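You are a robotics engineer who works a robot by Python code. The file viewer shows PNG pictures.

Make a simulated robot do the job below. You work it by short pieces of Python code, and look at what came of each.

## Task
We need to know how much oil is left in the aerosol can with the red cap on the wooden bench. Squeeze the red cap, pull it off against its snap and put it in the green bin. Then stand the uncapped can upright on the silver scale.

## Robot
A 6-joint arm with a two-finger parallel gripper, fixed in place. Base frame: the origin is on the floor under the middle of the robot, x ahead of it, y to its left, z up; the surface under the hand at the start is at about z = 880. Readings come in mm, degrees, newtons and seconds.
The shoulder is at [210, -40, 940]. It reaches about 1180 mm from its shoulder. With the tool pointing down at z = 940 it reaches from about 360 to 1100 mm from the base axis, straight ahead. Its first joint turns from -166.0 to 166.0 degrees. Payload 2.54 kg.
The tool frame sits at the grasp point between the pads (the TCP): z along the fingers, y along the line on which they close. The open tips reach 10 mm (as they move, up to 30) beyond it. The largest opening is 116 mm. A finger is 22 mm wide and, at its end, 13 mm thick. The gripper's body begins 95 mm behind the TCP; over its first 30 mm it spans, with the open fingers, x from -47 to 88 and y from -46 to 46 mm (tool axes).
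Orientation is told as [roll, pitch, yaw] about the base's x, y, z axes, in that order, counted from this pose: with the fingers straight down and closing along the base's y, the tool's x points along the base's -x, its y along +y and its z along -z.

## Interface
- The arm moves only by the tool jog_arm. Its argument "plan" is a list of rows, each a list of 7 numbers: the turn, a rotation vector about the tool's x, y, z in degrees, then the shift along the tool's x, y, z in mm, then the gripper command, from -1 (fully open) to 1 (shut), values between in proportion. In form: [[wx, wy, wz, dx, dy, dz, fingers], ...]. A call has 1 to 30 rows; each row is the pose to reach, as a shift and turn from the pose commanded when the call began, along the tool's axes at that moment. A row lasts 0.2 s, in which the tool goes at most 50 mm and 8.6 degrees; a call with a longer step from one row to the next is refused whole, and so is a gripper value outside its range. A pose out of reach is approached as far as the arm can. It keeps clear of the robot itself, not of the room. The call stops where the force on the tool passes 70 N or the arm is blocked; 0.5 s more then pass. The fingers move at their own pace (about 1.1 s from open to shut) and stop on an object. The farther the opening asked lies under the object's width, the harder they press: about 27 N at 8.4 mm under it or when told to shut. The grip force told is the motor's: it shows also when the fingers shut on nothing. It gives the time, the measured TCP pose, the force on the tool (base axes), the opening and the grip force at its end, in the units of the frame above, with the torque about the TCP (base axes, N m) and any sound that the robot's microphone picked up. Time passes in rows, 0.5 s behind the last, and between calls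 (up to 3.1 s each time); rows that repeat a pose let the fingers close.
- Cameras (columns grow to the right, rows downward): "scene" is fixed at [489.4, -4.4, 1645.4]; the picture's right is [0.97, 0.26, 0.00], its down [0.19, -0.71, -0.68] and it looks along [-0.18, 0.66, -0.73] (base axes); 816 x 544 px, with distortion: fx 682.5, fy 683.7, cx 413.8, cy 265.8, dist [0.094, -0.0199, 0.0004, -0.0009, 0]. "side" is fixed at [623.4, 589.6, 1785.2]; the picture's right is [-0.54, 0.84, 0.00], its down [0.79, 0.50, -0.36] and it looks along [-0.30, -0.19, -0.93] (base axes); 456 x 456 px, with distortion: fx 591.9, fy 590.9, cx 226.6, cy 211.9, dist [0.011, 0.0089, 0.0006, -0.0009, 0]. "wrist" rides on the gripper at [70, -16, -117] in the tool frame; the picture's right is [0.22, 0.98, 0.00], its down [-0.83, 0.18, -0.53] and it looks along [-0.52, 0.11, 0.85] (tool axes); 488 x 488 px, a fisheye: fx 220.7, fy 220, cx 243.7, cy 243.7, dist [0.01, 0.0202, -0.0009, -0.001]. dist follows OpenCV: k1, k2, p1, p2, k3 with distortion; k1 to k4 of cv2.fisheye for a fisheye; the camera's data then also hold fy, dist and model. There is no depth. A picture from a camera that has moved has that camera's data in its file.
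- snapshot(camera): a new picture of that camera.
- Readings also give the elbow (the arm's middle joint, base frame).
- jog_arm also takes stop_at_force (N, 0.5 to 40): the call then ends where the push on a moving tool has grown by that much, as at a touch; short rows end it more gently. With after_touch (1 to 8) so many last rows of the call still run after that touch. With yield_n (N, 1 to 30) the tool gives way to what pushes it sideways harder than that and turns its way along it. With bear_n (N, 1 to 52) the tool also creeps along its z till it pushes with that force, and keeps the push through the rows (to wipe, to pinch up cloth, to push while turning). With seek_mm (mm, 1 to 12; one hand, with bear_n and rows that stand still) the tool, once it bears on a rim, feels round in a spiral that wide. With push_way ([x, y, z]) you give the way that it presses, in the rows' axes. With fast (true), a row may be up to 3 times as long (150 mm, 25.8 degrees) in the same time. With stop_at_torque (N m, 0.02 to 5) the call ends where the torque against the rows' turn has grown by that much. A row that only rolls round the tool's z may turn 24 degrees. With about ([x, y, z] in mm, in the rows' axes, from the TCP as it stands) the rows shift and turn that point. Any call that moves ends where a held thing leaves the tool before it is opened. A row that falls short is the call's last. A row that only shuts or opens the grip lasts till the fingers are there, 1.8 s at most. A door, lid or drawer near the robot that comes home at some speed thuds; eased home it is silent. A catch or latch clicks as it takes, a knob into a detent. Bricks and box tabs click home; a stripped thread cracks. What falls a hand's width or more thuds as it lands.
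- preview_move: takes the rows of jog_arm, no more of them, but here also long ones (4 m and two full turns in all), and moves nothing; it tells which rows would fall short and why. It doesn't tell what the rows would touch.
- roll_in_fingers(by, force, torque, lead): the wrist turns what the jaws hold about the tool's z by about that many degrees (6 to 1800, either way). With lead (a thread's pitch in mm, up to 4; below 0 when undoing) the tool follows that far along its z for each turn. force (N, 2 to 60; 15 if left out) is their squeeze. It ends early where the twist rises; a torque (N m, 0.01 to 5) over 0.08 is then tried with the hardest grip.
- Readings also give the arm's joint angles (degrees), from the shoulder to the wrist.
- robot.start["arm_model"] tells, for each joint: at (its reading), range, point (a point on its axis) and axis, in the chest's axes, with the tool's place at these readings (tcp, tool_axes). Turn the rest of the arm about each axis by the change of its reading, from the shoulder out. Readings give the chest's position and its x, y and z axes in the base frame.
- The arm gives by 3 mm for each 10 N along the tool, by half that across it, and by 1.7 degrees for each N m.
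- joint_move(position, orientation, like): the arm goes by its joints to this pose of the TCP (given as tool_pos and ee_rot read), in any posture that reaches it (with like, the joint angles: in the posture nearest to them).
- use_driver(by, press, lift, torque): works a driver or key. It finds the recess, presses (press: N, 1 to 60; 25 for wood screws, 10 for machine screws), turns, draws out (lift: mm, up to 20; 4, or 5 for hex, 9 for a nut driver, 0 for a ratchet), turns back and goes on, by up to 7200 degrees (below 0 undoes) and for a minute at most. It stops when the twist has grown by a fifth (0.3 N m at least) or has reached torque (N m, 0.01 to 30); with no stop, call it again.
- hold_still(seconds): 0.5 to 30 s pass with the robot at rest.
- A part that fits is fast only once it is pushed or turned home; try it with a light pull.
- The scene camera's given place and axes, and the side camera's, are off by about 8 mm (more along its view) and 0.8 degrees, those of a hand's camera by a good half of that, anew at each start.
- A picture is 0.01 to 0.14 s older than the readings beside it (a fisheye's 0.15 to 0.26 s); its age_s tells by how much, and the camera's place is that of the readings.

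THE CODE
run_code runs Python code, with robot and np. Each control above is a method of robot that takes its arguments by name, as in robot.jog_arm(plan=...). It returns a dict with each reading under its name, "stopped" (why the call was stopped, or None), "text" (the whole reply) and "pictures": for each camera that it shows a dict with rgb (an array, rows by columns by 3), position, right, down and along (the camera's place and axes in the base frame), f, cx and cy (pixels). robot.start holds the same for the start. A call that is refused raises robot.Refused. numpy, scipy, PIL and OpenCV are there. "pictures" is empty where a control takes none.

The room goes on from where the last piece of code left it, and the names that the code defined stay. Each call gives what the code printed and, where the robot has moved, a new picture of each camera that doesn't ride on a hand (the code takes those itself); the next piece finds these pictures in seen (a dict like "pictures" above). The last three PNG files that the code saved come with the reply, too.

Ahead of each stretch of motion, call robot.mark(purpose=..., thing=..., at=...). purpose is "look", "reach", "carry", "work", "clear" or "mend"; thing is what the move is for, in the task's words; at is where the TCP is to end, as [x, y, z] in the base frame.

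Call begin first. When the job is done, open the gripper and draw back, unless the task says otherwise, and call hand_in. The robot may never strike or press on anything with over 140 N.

Request:
begin()

```text
The code runs in /workdir/runs/start0.
time_s: 0.0
tool_pos: [149.4, 477.3, 1209.7]
ee_rot: [-0.1, 0.1, 0.1]
contact_force: [0.4, -0.5, -0.2]
torque: [-0.02, 0.01, 0.01]
width: 115.9
gripper_force: 0.1
joint angles: [-96.8, 4.1, 0.0, 79.5, 0.0, 90.0, 96.8]
elbow: [204.4, -9.9, 1384.5]
chest position: [211.8, 1.6, 939.9]
chest axes: [[1.0, 0.0, -0.0004], [0.0, 1.0, -0.0009], [0.0004, 0.0009, 1.0]]
at 0 s; pictures: scene, side
```

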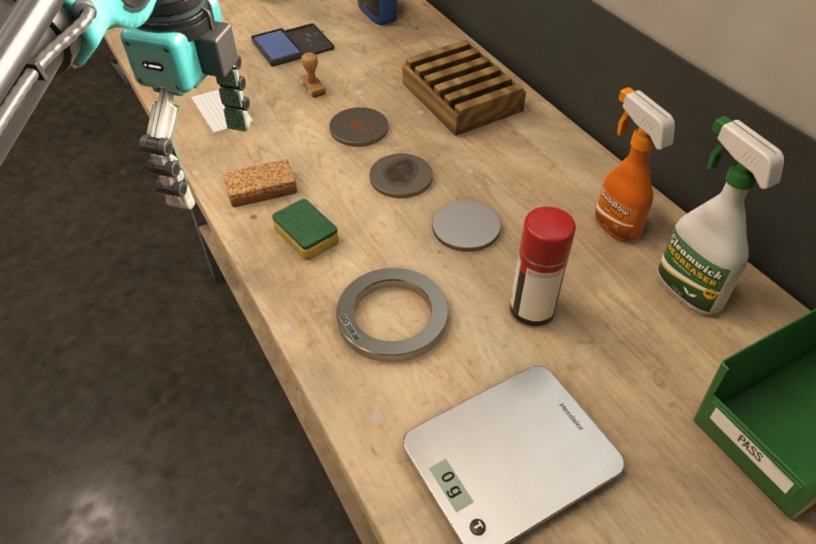

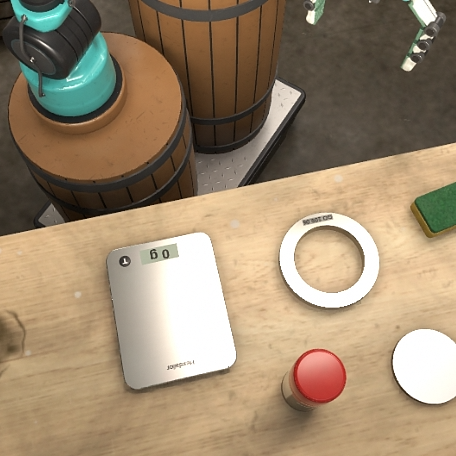

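```python
import cv2, pprint
from PIL import Image
s=robot.start
for k,v in s.items():
    if k not in('pictures',): print(k, v)
for k,p in s['pictures'].items():
    print(k,{a:b for a,b in p.items() if a!='rgb'})
w=robot.snapshot(camera='wrist')
print(w['text'])
p=w['pictures']['wrist'];print({a:b for a,b in p.items() if a!='rgb'})
def save(p,name,sc=2,box=None):
    im=Image.fromarray(np.asarray(p['rgb']).astype(np.uint8))
    if box: im=im.crop(box)
    im=im.resize((int(im.width*sc),int(im.height*sc)),Image.LANCZOS); im.save(name)
save(p,'w.png');save(s['pictures']['scene'],'sc.png');save(s['pictures']['side'],'sd.png',3)
W0=p
```

```text
stopped None
text time_s: 0.0
tool_pos: [149.4, 477.3, 1209.7]
ee_rot: [-0.1, 0.1, 0.1]
contact_force: [0.4, -0.5, -0.2]
torque: [-0.02, 0.01, 0.01]
width: 115.9
gripper_force: 0.1
joint angles: [-96.8, 4.1, 0.0, 79.5, 0.0, 90.0, 96.8]
elbow: [204.4, -9.9, 1384.5]
chest position: [211.8, 1.6, 939.9]
chest axes: [[1.0, 0.0, -0.0004], [0.0, 1.0, -0.0009], [0.0004, 0.0009, 1.0]]
time_s 0.0
tool_pos [149.4, 477.3, 1209.7]
ee_rot [-0.1, 0.1, 0.1]
contact_force [0.4, -0.5, -0.2]
torque [-0.02, 0.01, 0.01]
width 115.9
gripper_force 0.1
joint angles [-96.8, 4.1, 0.0, 79.5, 0.0, 90.0, 96.8]
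elbow [204.4, -9.9, 1384.5]
chest position [211.8, 1.6, 939.9]
chest axes [[1.0, 0.0, -0.0004], [0.0, 1.0, -0.0009], [0.0004, 0.0009, 1.0]]
arm_model {'at': [-96.81, 4.06, 0.0, 79.52, 0.05, 89.95, 96.76], 'range': [[-164.0, 164.0], [-52.0, 84.0], [0.0, 0.0], [28.0, 167.0], [-164.0, 164.0], [-115.0, 115.0], [-172.0, 172.0]], 'point': [[-0.3, -40.7, -159.3], [-0.4, -40.9, 0.7], [-1.5, -31.6, 134.0], [-4.3, -10.0, 444.9], [-50.3, 375.4, 517.0], [-62.2, 474.7, 517.1], [-62.2, 474.8, 452.1]], 'axis': [[0.0004, 0.0009, -1.0], [0.0, 0.0, 0.0], [0.0, 0.0, 0.0], [0.0, 0.0, 0.0], [-0.1185, 0.993, 0.0008], [-0.9929, -0.1185, 0.0003], [-0.0005, 0.0016, -1.0]], 'slides': [False, False, False, False, False, False, False], 'tcp': [-62.3, 475.1, 272.1], 'tool_axes': [[-1.0, -0.0009, 0.0005], [-0.0009, 1.0, 0.0016], [-0.0005, 0.0016, -1.0]]}
scene {'position': array([ 489.4,   -4.4, 1645.4]), 'right': array([0.9653, 0.2613, 0.    ]), 'down': array([ 0.1914, -0.7072, -0.6806]), 'along': array([-0.1778,  0.6569, -0.7327]), 'f': 682.5, 'cx': 413.8, 'cy': 265.8, 'fy': 683.7, 'dist': array([ 0.094 , -0.0199,  0.0004, -0.0009,  0.    ]), 'model': 'radial', 'age_s': 0.067}
wrist {'position': array([  79.3,  461.8, 1328.4]), 'right': array([-0.2173,  0.9761, -0.0022]), 'down': array([0.8262, 0.1853, 0.5319]), 'along': array([ 0.5197,  0.1138, -0.8468]), 'f': 220.7, 'cx': 243.7, 'cy': 243.7, 'fy': 220.0, 'dist': array([ 0.01  ,  0.0202, -0.0009, -0.001 ]), 'model': 'fisheye', 'age_s': 0.194}
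side {'position': array([ 623.4,  589.6, 1785.2]), 'right': array([-0.5376,  0.8432,  0.    ]), 'down': array([ 0.7866,  0.5015, -0.3602]), 'along': array([-0.3037, -0.1937, -0.9329]), 'f': 591.9, 'cx': 226.6, 'cy': 211.9, 'fy': 590.9, 'dist': array([ 0.011 ,  0.0089,  0.0006, -0.0009,  0.    ]), 'model': 'radial', 'age_s': 0.066}
taken
{'position': array([  79.3,  461.8, 1328.4]), 'right': array([-0.2173,  0.9761, -0.0022]), 'down': array([0.8262, 0.1853, 0.5319]), 'along': array([ 0.5197,  0.1138, -0.8468]), 'f': 220.7, 'cx': 243.7, 'cy': 243.7, 'fy': 220.0, 'dist': array([ 0.01  ,  0.0202, -0.0009, -0.001 ]), 'model': 'fisheye', 'age_s': 0.194}
at 0 s; pictures: w.png, sc.png, sd.png
```

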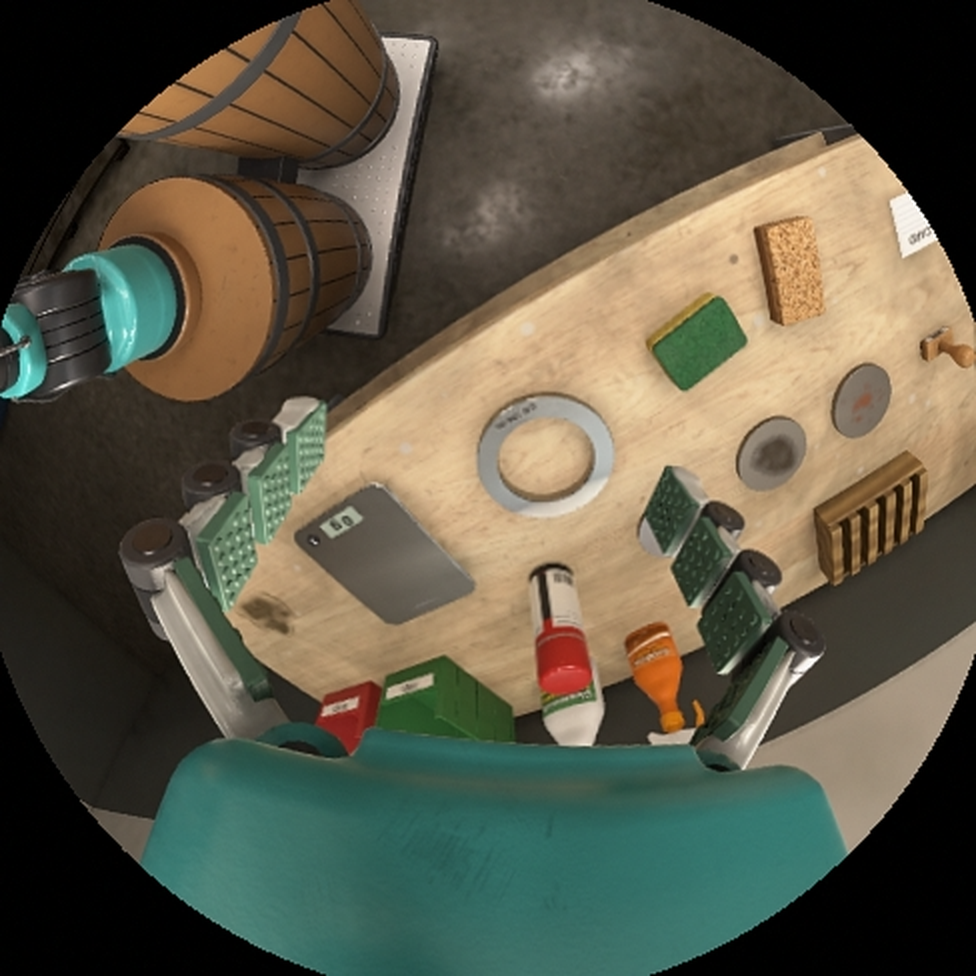

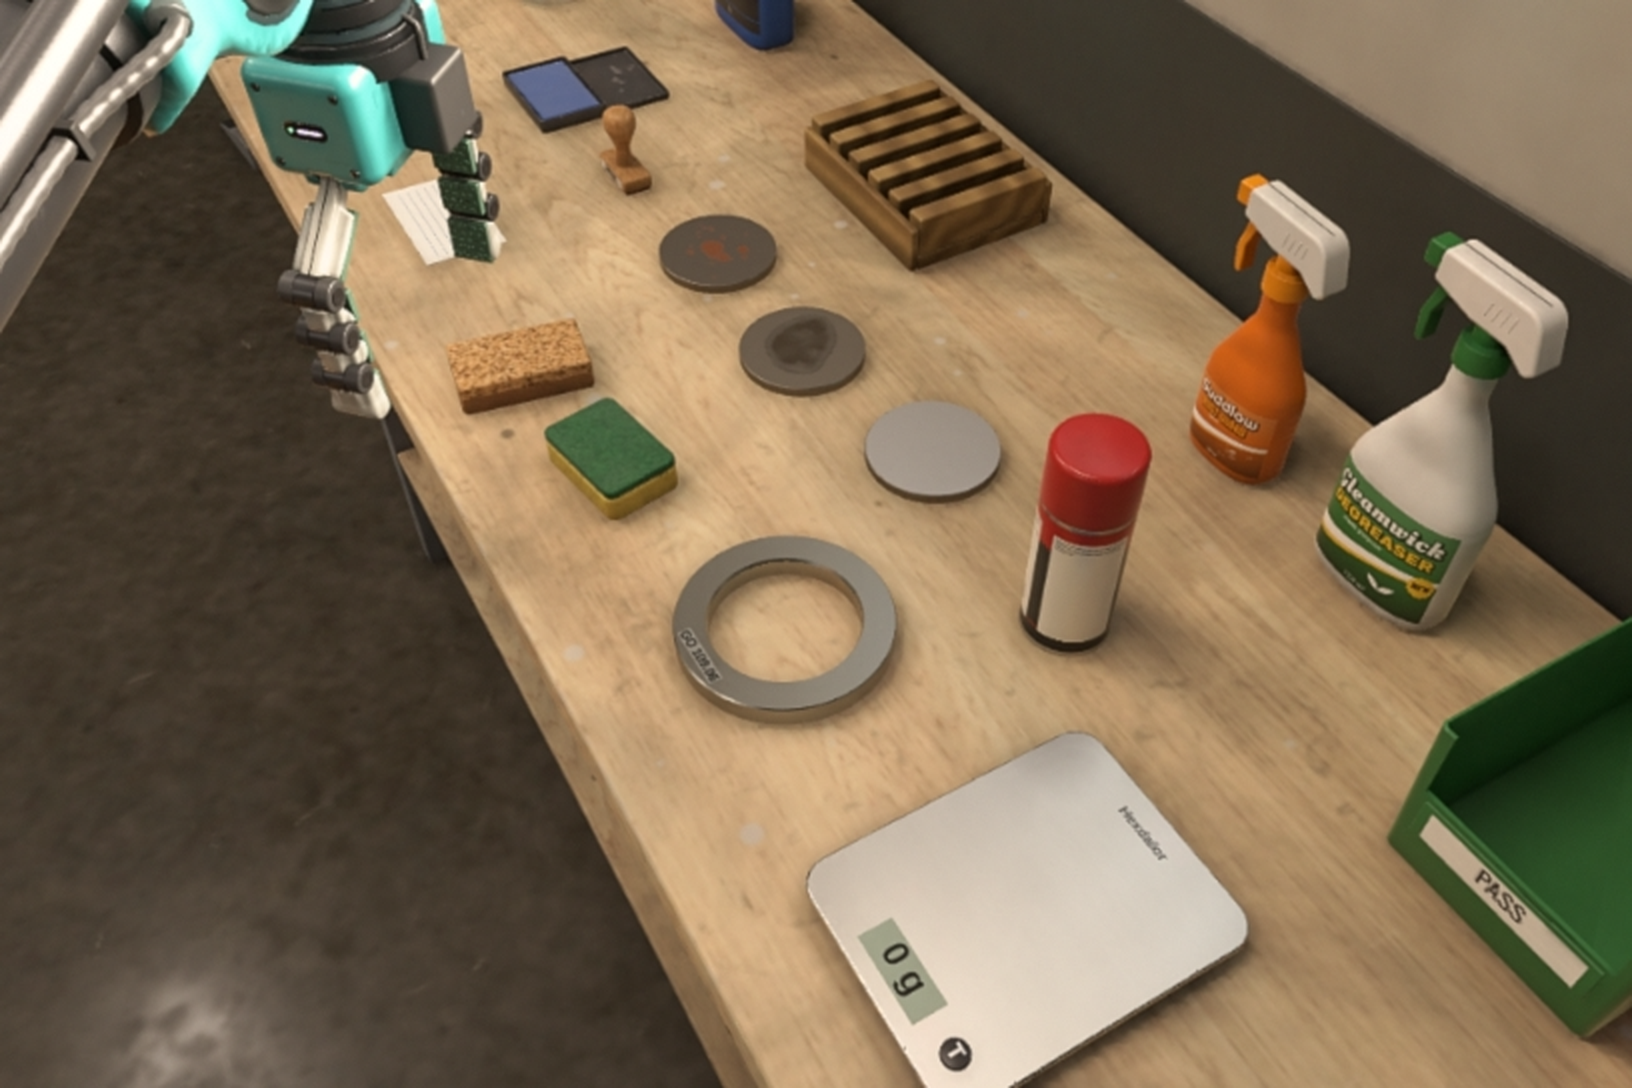

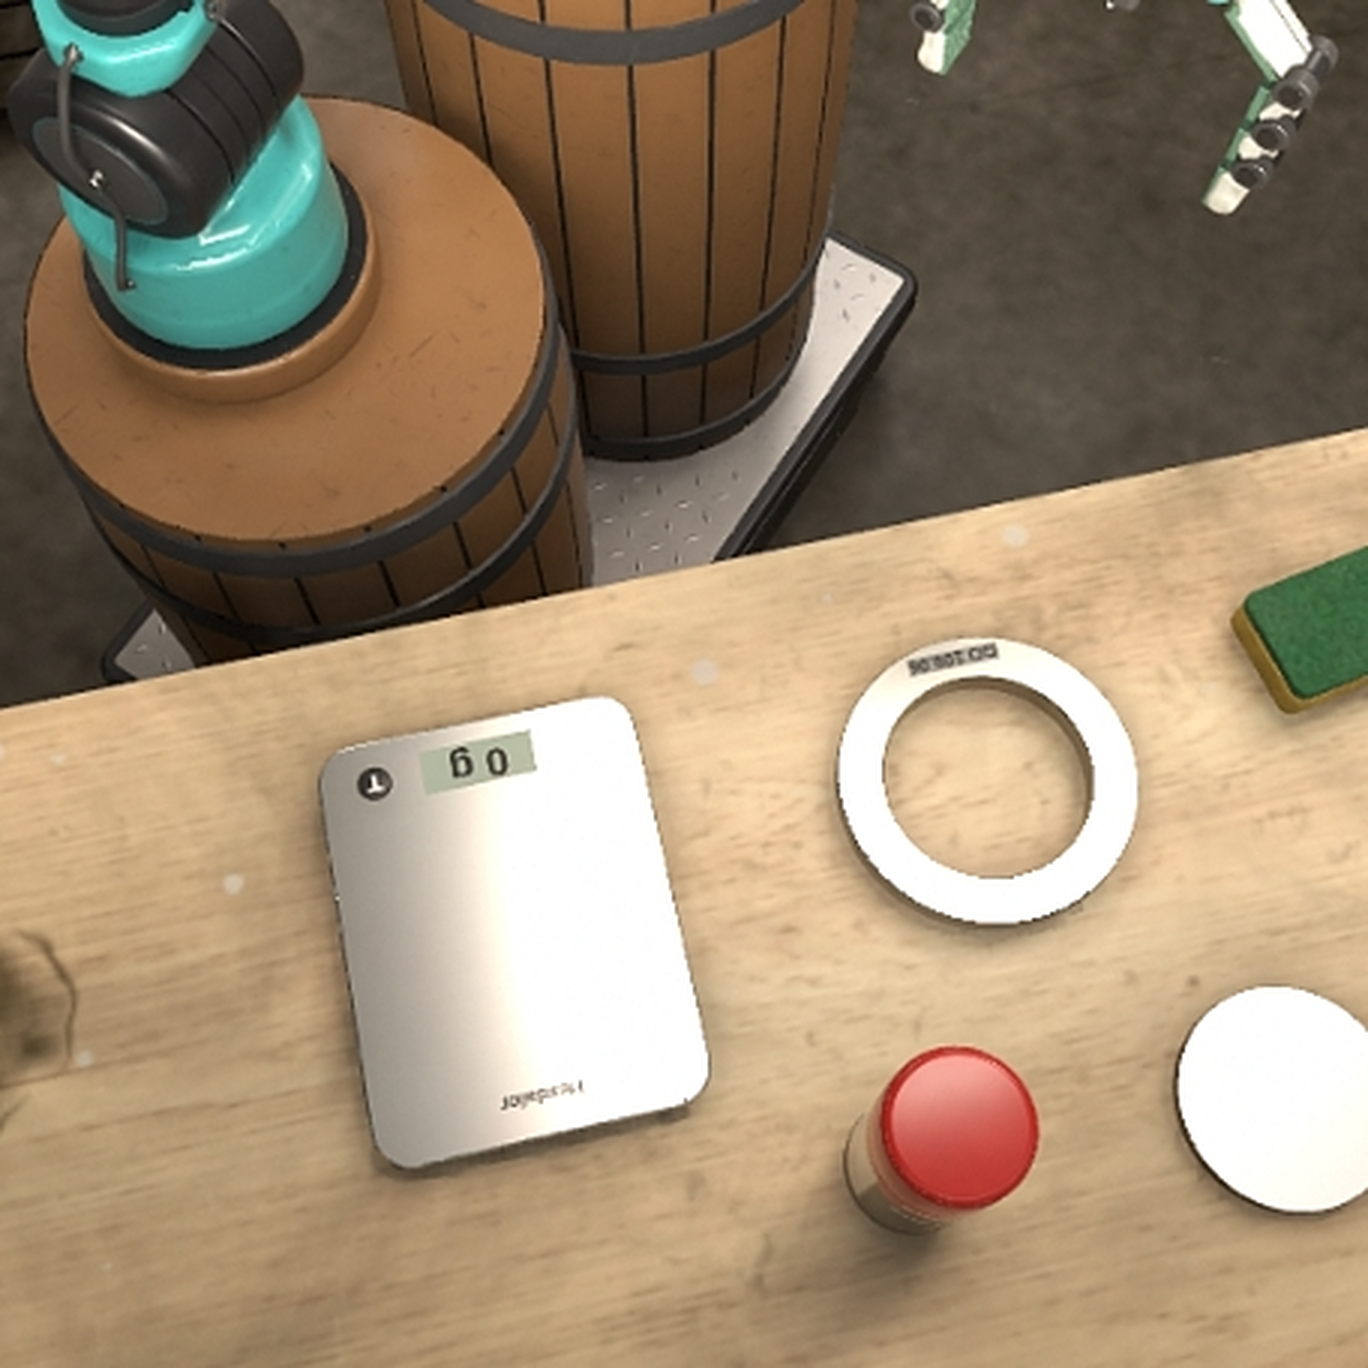

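```python
S0=s['pictures']['scene'];D0=s['pictures']['side']
def Kof(p): return np.array([[p['f'],0,p['cx']],[0,p.get('fy',p['f']),p['cy']],[0,0,1.]])
def Rof(p):
    R=np.array([p['right'],p['down'],p['along']],float).T
    u,_,vt=np.linalg.svd(R);return u@vt
def ray(p,uv):
    pt=np.array(uv,float).reshape(1,1,2)
    if p['model']=='fisheye': n=cv2.fisheye.undistortPoints(pt,Kof(p),np.array(p['dist'],float))
    else: n=cv2.undistortPoints(pt,Kof(p),np.array(p['dist'],float))
    d=Rof(p)@np.array([n[0,0,0],n[0,0,1],1]);return np.array(p['position'],float),d/np.linalg.norm(d)
def proj(p,X):
    X=np.atleast_2d(np.array(X,float));c=(X-p['position'])@Rof(p)
    if p['model']=='fisheye': u,_=cv2.fisheye.projectPoints(c.reshape(-1,1,3),np.zeros(3),np.zeros(3),Kof(p),np.array(p['dist'],float))
    else: u,_=cv2.projectPoints(c.reshape(-1,1,3),np.zeros(3),np.zeros(3),Kof(p),np.array(p['dist'],float))
    return u.reshape(-1,2)
def onz(p,uv,z):
    o,d=ray(p,uv);return o+d*(z-o[2])/d[2]
def tri(*a):
    A=np.zeros((3,3));b=np.zeros(3);rs=[ray(p,uv) for p,uv in a]
    for o,d in rs:
        M=np.eye(3)-np.outer(d,d);A+=M;b+=M@o
    X=np.linalg.solve(A,b)
    return X.round(1),[round(float(np.linalg.norm(np.cross(X-o,d))),1) for o,d in rs]
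def h(x,y,s): return ((x+.5)/s-.5,(y+.5)/s-.5)
print('spot1',tri((S0,h(575,653,2)),(D0,h(1014,536,3)),(W0,h(527,328,2))))
print('spot2',tri((S0,h(751,834,2)),(D0,h(704,671,3)),(W0,h(406,448,2))))
print('T',tri((S0,h(955,1053,2)),(D0,h(374,783,3)),(W0,h(314,540,2))))
print('ring',tri((S0,h(785,621,2)),(D0,h(988,780,3)),(W0,h(545,455,2))))
print('cap',tri((S0,h(1100,446,2)),(D0,h(960,1127,3)),(W0,h(566,675,2))))
print('cap',tri((S0,h(1100,446,2)),(D0,h(960,1127,3))))
save(S0,'a.png',7,(480,190,620,340));save(D0,'b.png',8,(260,330,370,430));save(W0,'c.png',7,(170,260,330,390))
```

```text
spot1 (array([163.2, 524.7, 868.2]), [7.3, 7.8, 4.9])
spot2 (array([328.5, 420.1, 870. ]), [6.4, 6.9, 3.0])
T (array([481.6, 311.6, 889.2]), [5.6, 5.8, 1.8])
ring (array([301.3, 582.8, 877.4]), [8.1, 7.3, 6.1])
cap (array([ 494.5,  648.3, 1039.6]), [6.8, 6.1, 3.8])
cap (array([ 496.1,  645.7, 1048.1]), [5.3, 5.3])
at 0 s; pictures: a.png, b.png, c.png
```

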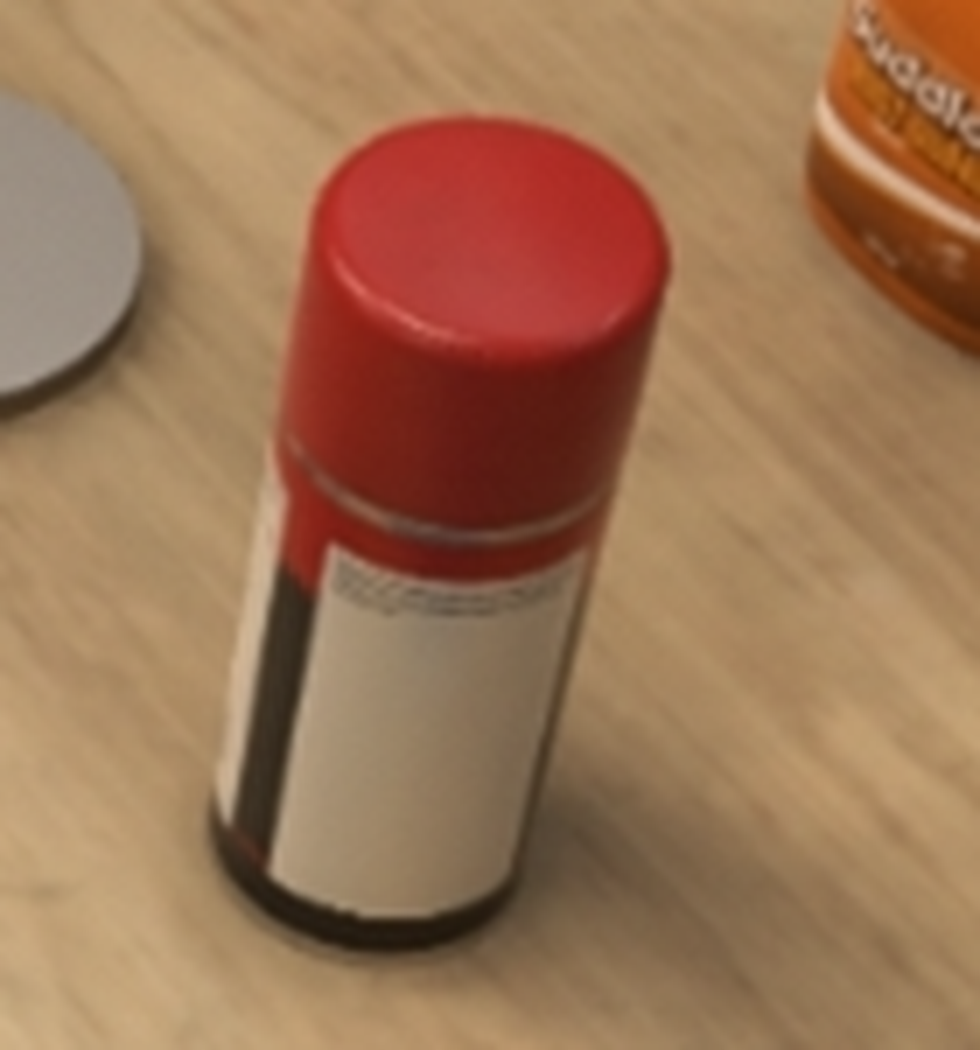

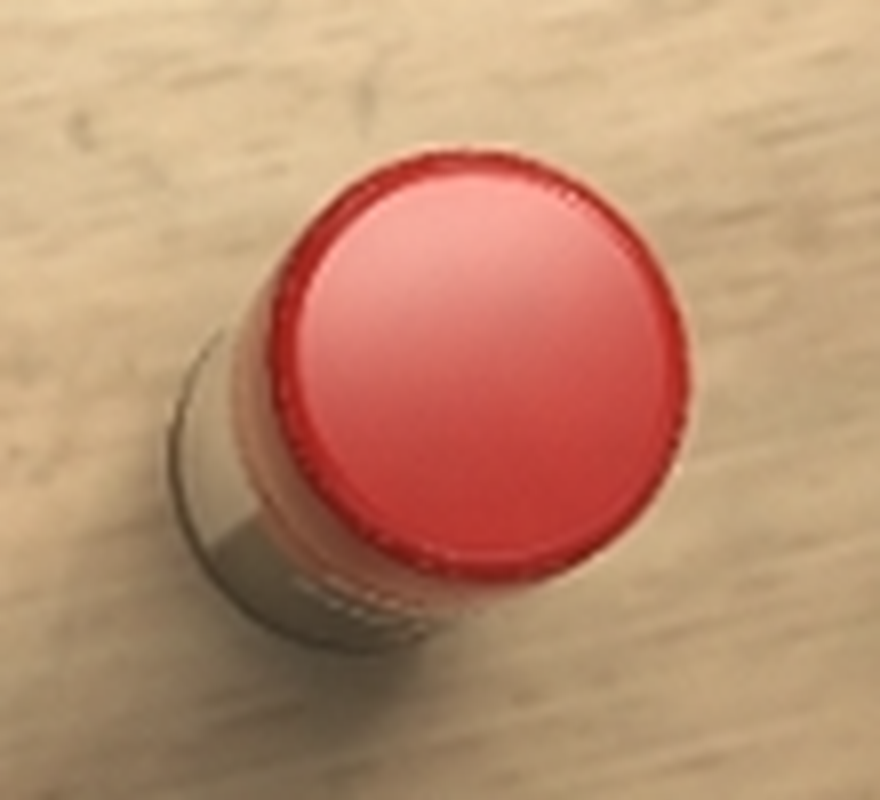

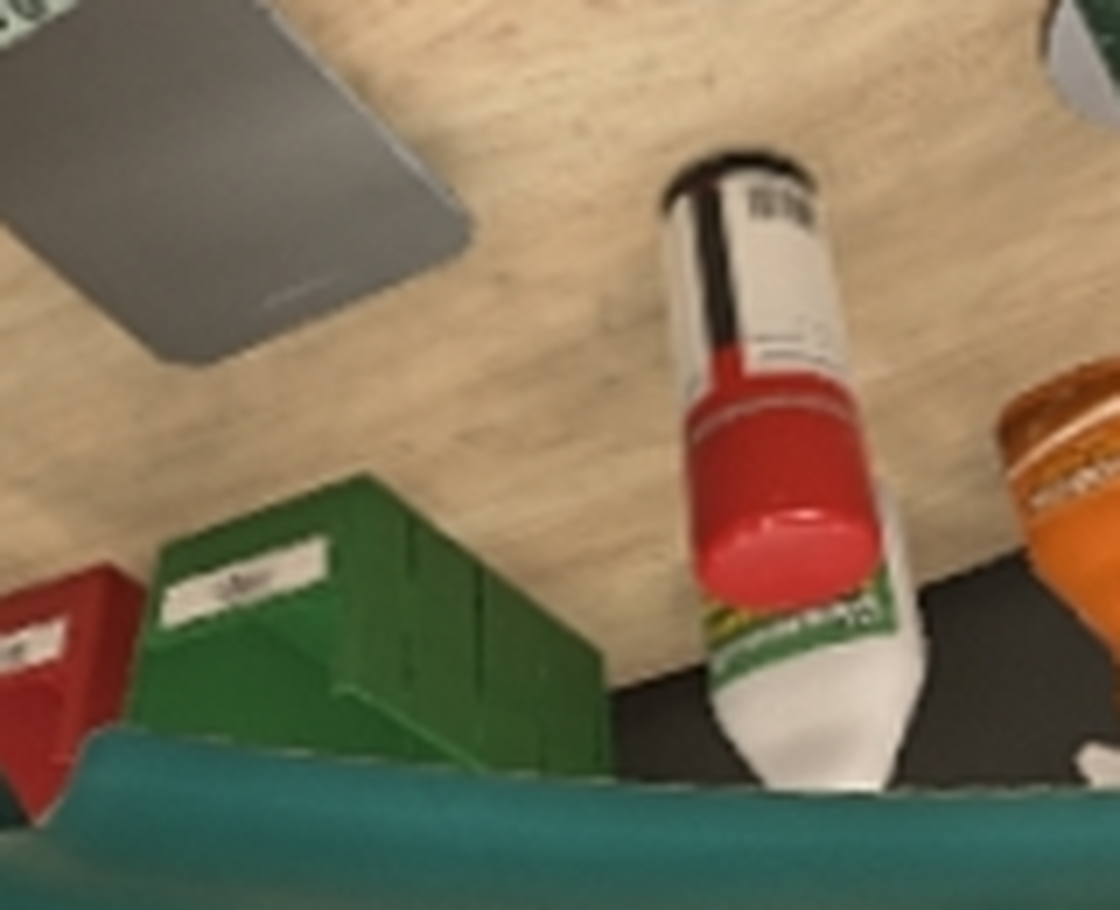

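```python
from scipy.optimize import least_squares
from scipy.spatial.transform import Rotation as Rot
save(S0,'a.png',4,(260,250,660,544));save(D0,'b.png',4,(60,150,456,420));save(W0,'c.png',6,(130,130,390,330))
def c(x,y,s,x0,y0): return ((x+.5)/s-.5+x0,(y+.5)/s-.5+y0)
print('bin fl bottom',tri((S0,h(1390,838,2)),(W0,c(367,473,7,170,260))))
print('bin fr bottom',tri((S0,h(1585,1037,2)),(W0,c(163,547,7,170,260))))
print('bin fl top',tri((S0,h(1449,725,2)),(W0,c(338,688,7,170,260))))
print('bin back left',onz(W0,c(603,655,7,170,260),872))
for n,uv in dict(green=(1400,570),orange=(1243,450)).items(): print(n,onz(S0,h(*uv,2),872))
```

```text
bin fl bottom (array([711.7, 526.4, 870.5]), [2.4, 2.4])
bin fr bottom (array([814. , 428.8, 868. ]), [1.0, 1.0])
bin fl top (array([707.2, 521.7, 996.8]), [3.2, 3.2])
bin back left [858.20492827 683.75597461 872.        ]
green [722.14117962 763.18592138 872.        ]
orange [603.25681428 864.82981346 872.        ]
at 0 s; pictures: a.png, b.png, c.png
```

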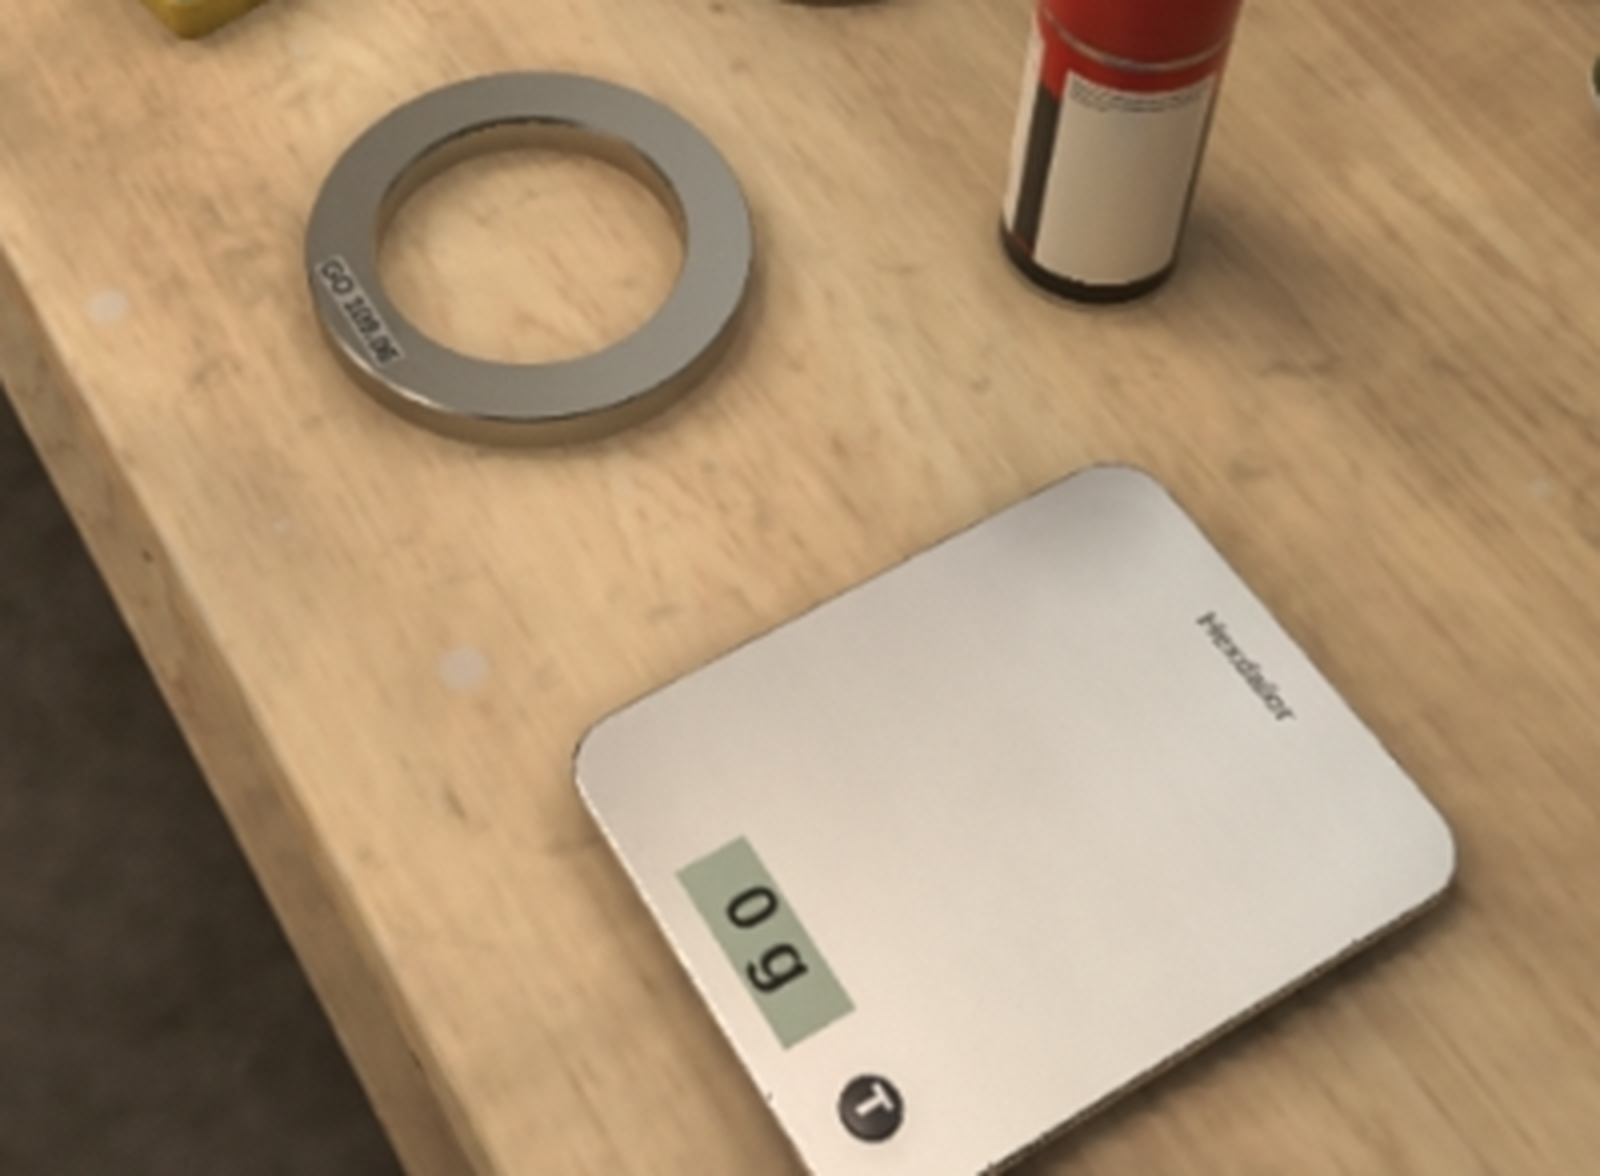

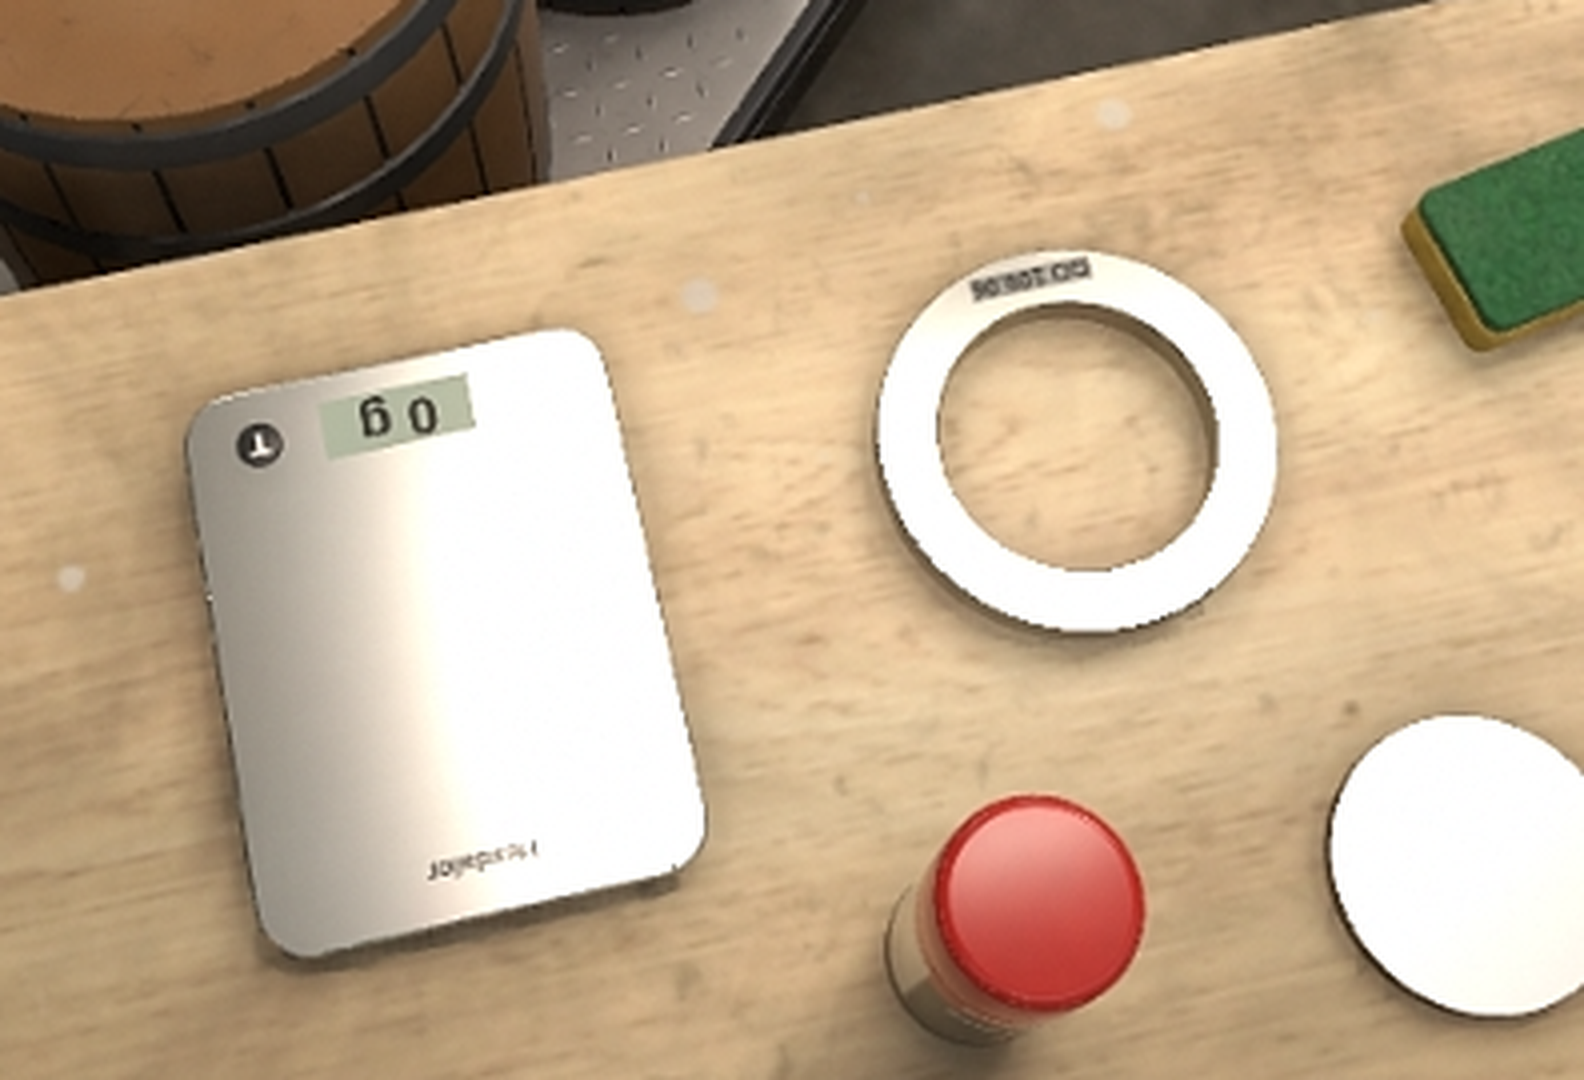

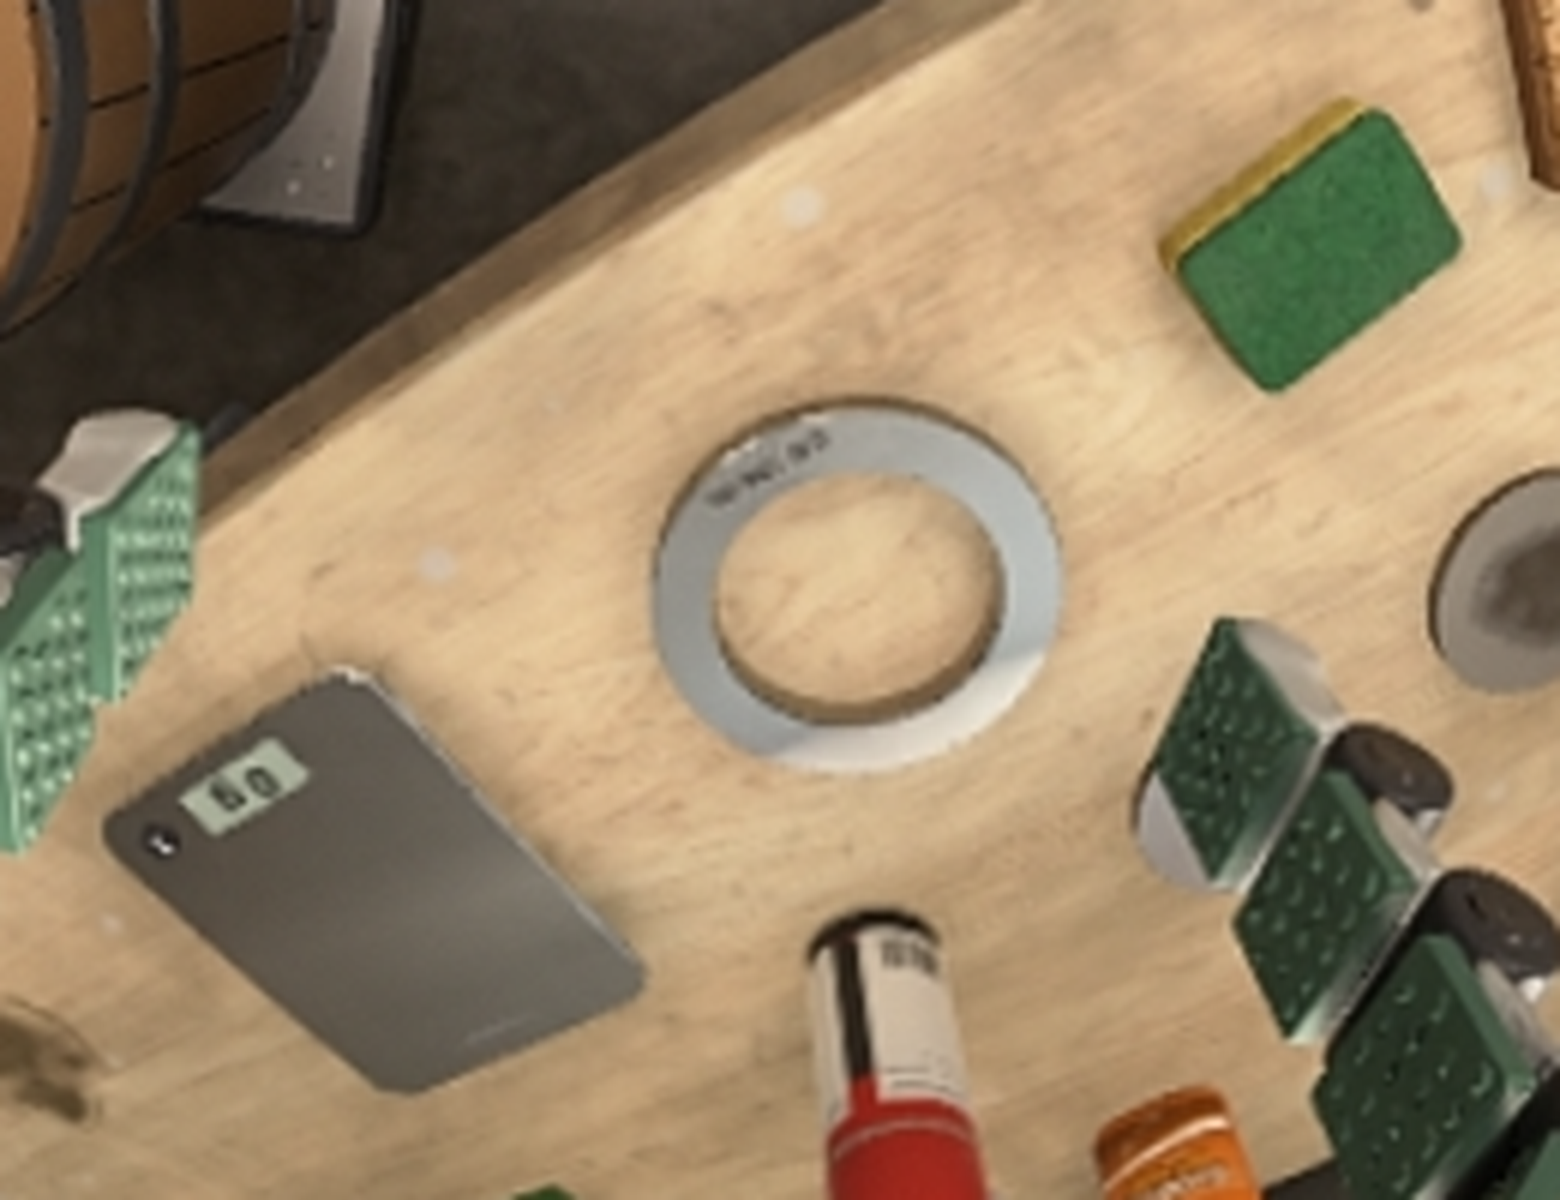

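```python
R0=np.diag([-1.,1,-1])
def Rt(e): return Rot.from_euler('xyz',e,degrees=True).as_matrix()@R0
cur=dict(p=np.array(s['tool_pos'],float),R=Rt(s['ee_rot']),g=-1.)
def gw(w): return float(np.clip(1-2*w/116.,-1,1))
def rows_for(poses):
    out=[]
    for p,R,g in poses:
        out.append([*Rot.from_matrix(cur['R'].T@R).as_rotvec(degrees=True),*(cur['R'].T@(p-cur['p'])),g])
    return [[float(x) for x in r] for r in out]
def path(wps,e=None,g=None,step=35,smooth=0,n=None):
    P=np.array([cur['p']]+[np.array(w,float) for w in wps])
    for _ in range(smooth):
        Q=[P[0]]
        for a,b in zip(P[:-1],P[1:]): Q+= [.75*a+.25*b,.25*a+.75*b]
        P=np.array(Q+[P[-1]])
    L=np.r_[0,np.cumsum(np.linalg.norm(np.diff(P,axis=0),axis=1))]
    R1=cur['R'] if e is None else Rt(e)
    rv=Rot.from_matrix(R1@cur['R'].T).as_rotvec()
    if n is None: n=int(max(2,np.ceil(L[-1]*1.3/step),np.ceil(np.degrees(np.linalg.norm(rv))*1.3/7)))
    t=(np.arange(n)+.5)/n; v=np.minimum(1,np.minimum(t,1-t)/.22); u=np.cumsum(v)/v.sum()
    g=cur['g'] if g is None else g
    return [(np.array([np.interp(x*L[-1],L,P[:,i]) for i in range(3)]),Rot.from_rotvec(rv*x).as_matrix()@cur['R'],g) for x in u]
def run(poses,**kw):
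    r=robot.jog_arm(plan=rows_for(poses),**kw)
    if r['stopped']: cur.update(p=np.array(r['tool_pos'],float),R=Rt(r['ee_rot']),g=poses[-1][2])
    else: cur.update(p=poses[-1][0].copy(),R=poses[-1][1],g=poses[-1][2])
    print(r['text']);return r
ps=path([[493,647,1105]],e=[0,0,0],step=45)
print(robot.preview_move(plan=rows_for(ps))['text'])
robot.mark(purpose='reach',thing='red cap',at=[493,647,1105])
r1=run(ps)
W1=robot.snapshot(camera='wrist')['pictures']['wrist'];save(W1,'w.png',3)
```

```text
every row is in reach
time_s: 3.6
tool_pos: [491.4, 646.2, 1105.7]
ee_rot: [-0.2, 0.1, 0.2]
contact_force: [0.0, 0.1, 0.3]
torque: [-0.01, -0.03, -0.03]
width: 115.9
gripper_force: 0.0
joint angles: [-67.7, 33.7, 0.0, 83.7, 0.1, 90.0, 67.6]
elbow: [304.9, 187.9, 1305.2]
joints allow a turn about the tool's z of: [100.0, -240.0]
chest position: [209.7, 0.8, 938.5]
chest axes: [[1.0, 0.0, -0.0007], [0.0, 1.0, -0.0017], [0.0007, 0.0017, 1.0]]
at 4 s; pictures: scene, side, w.png
```

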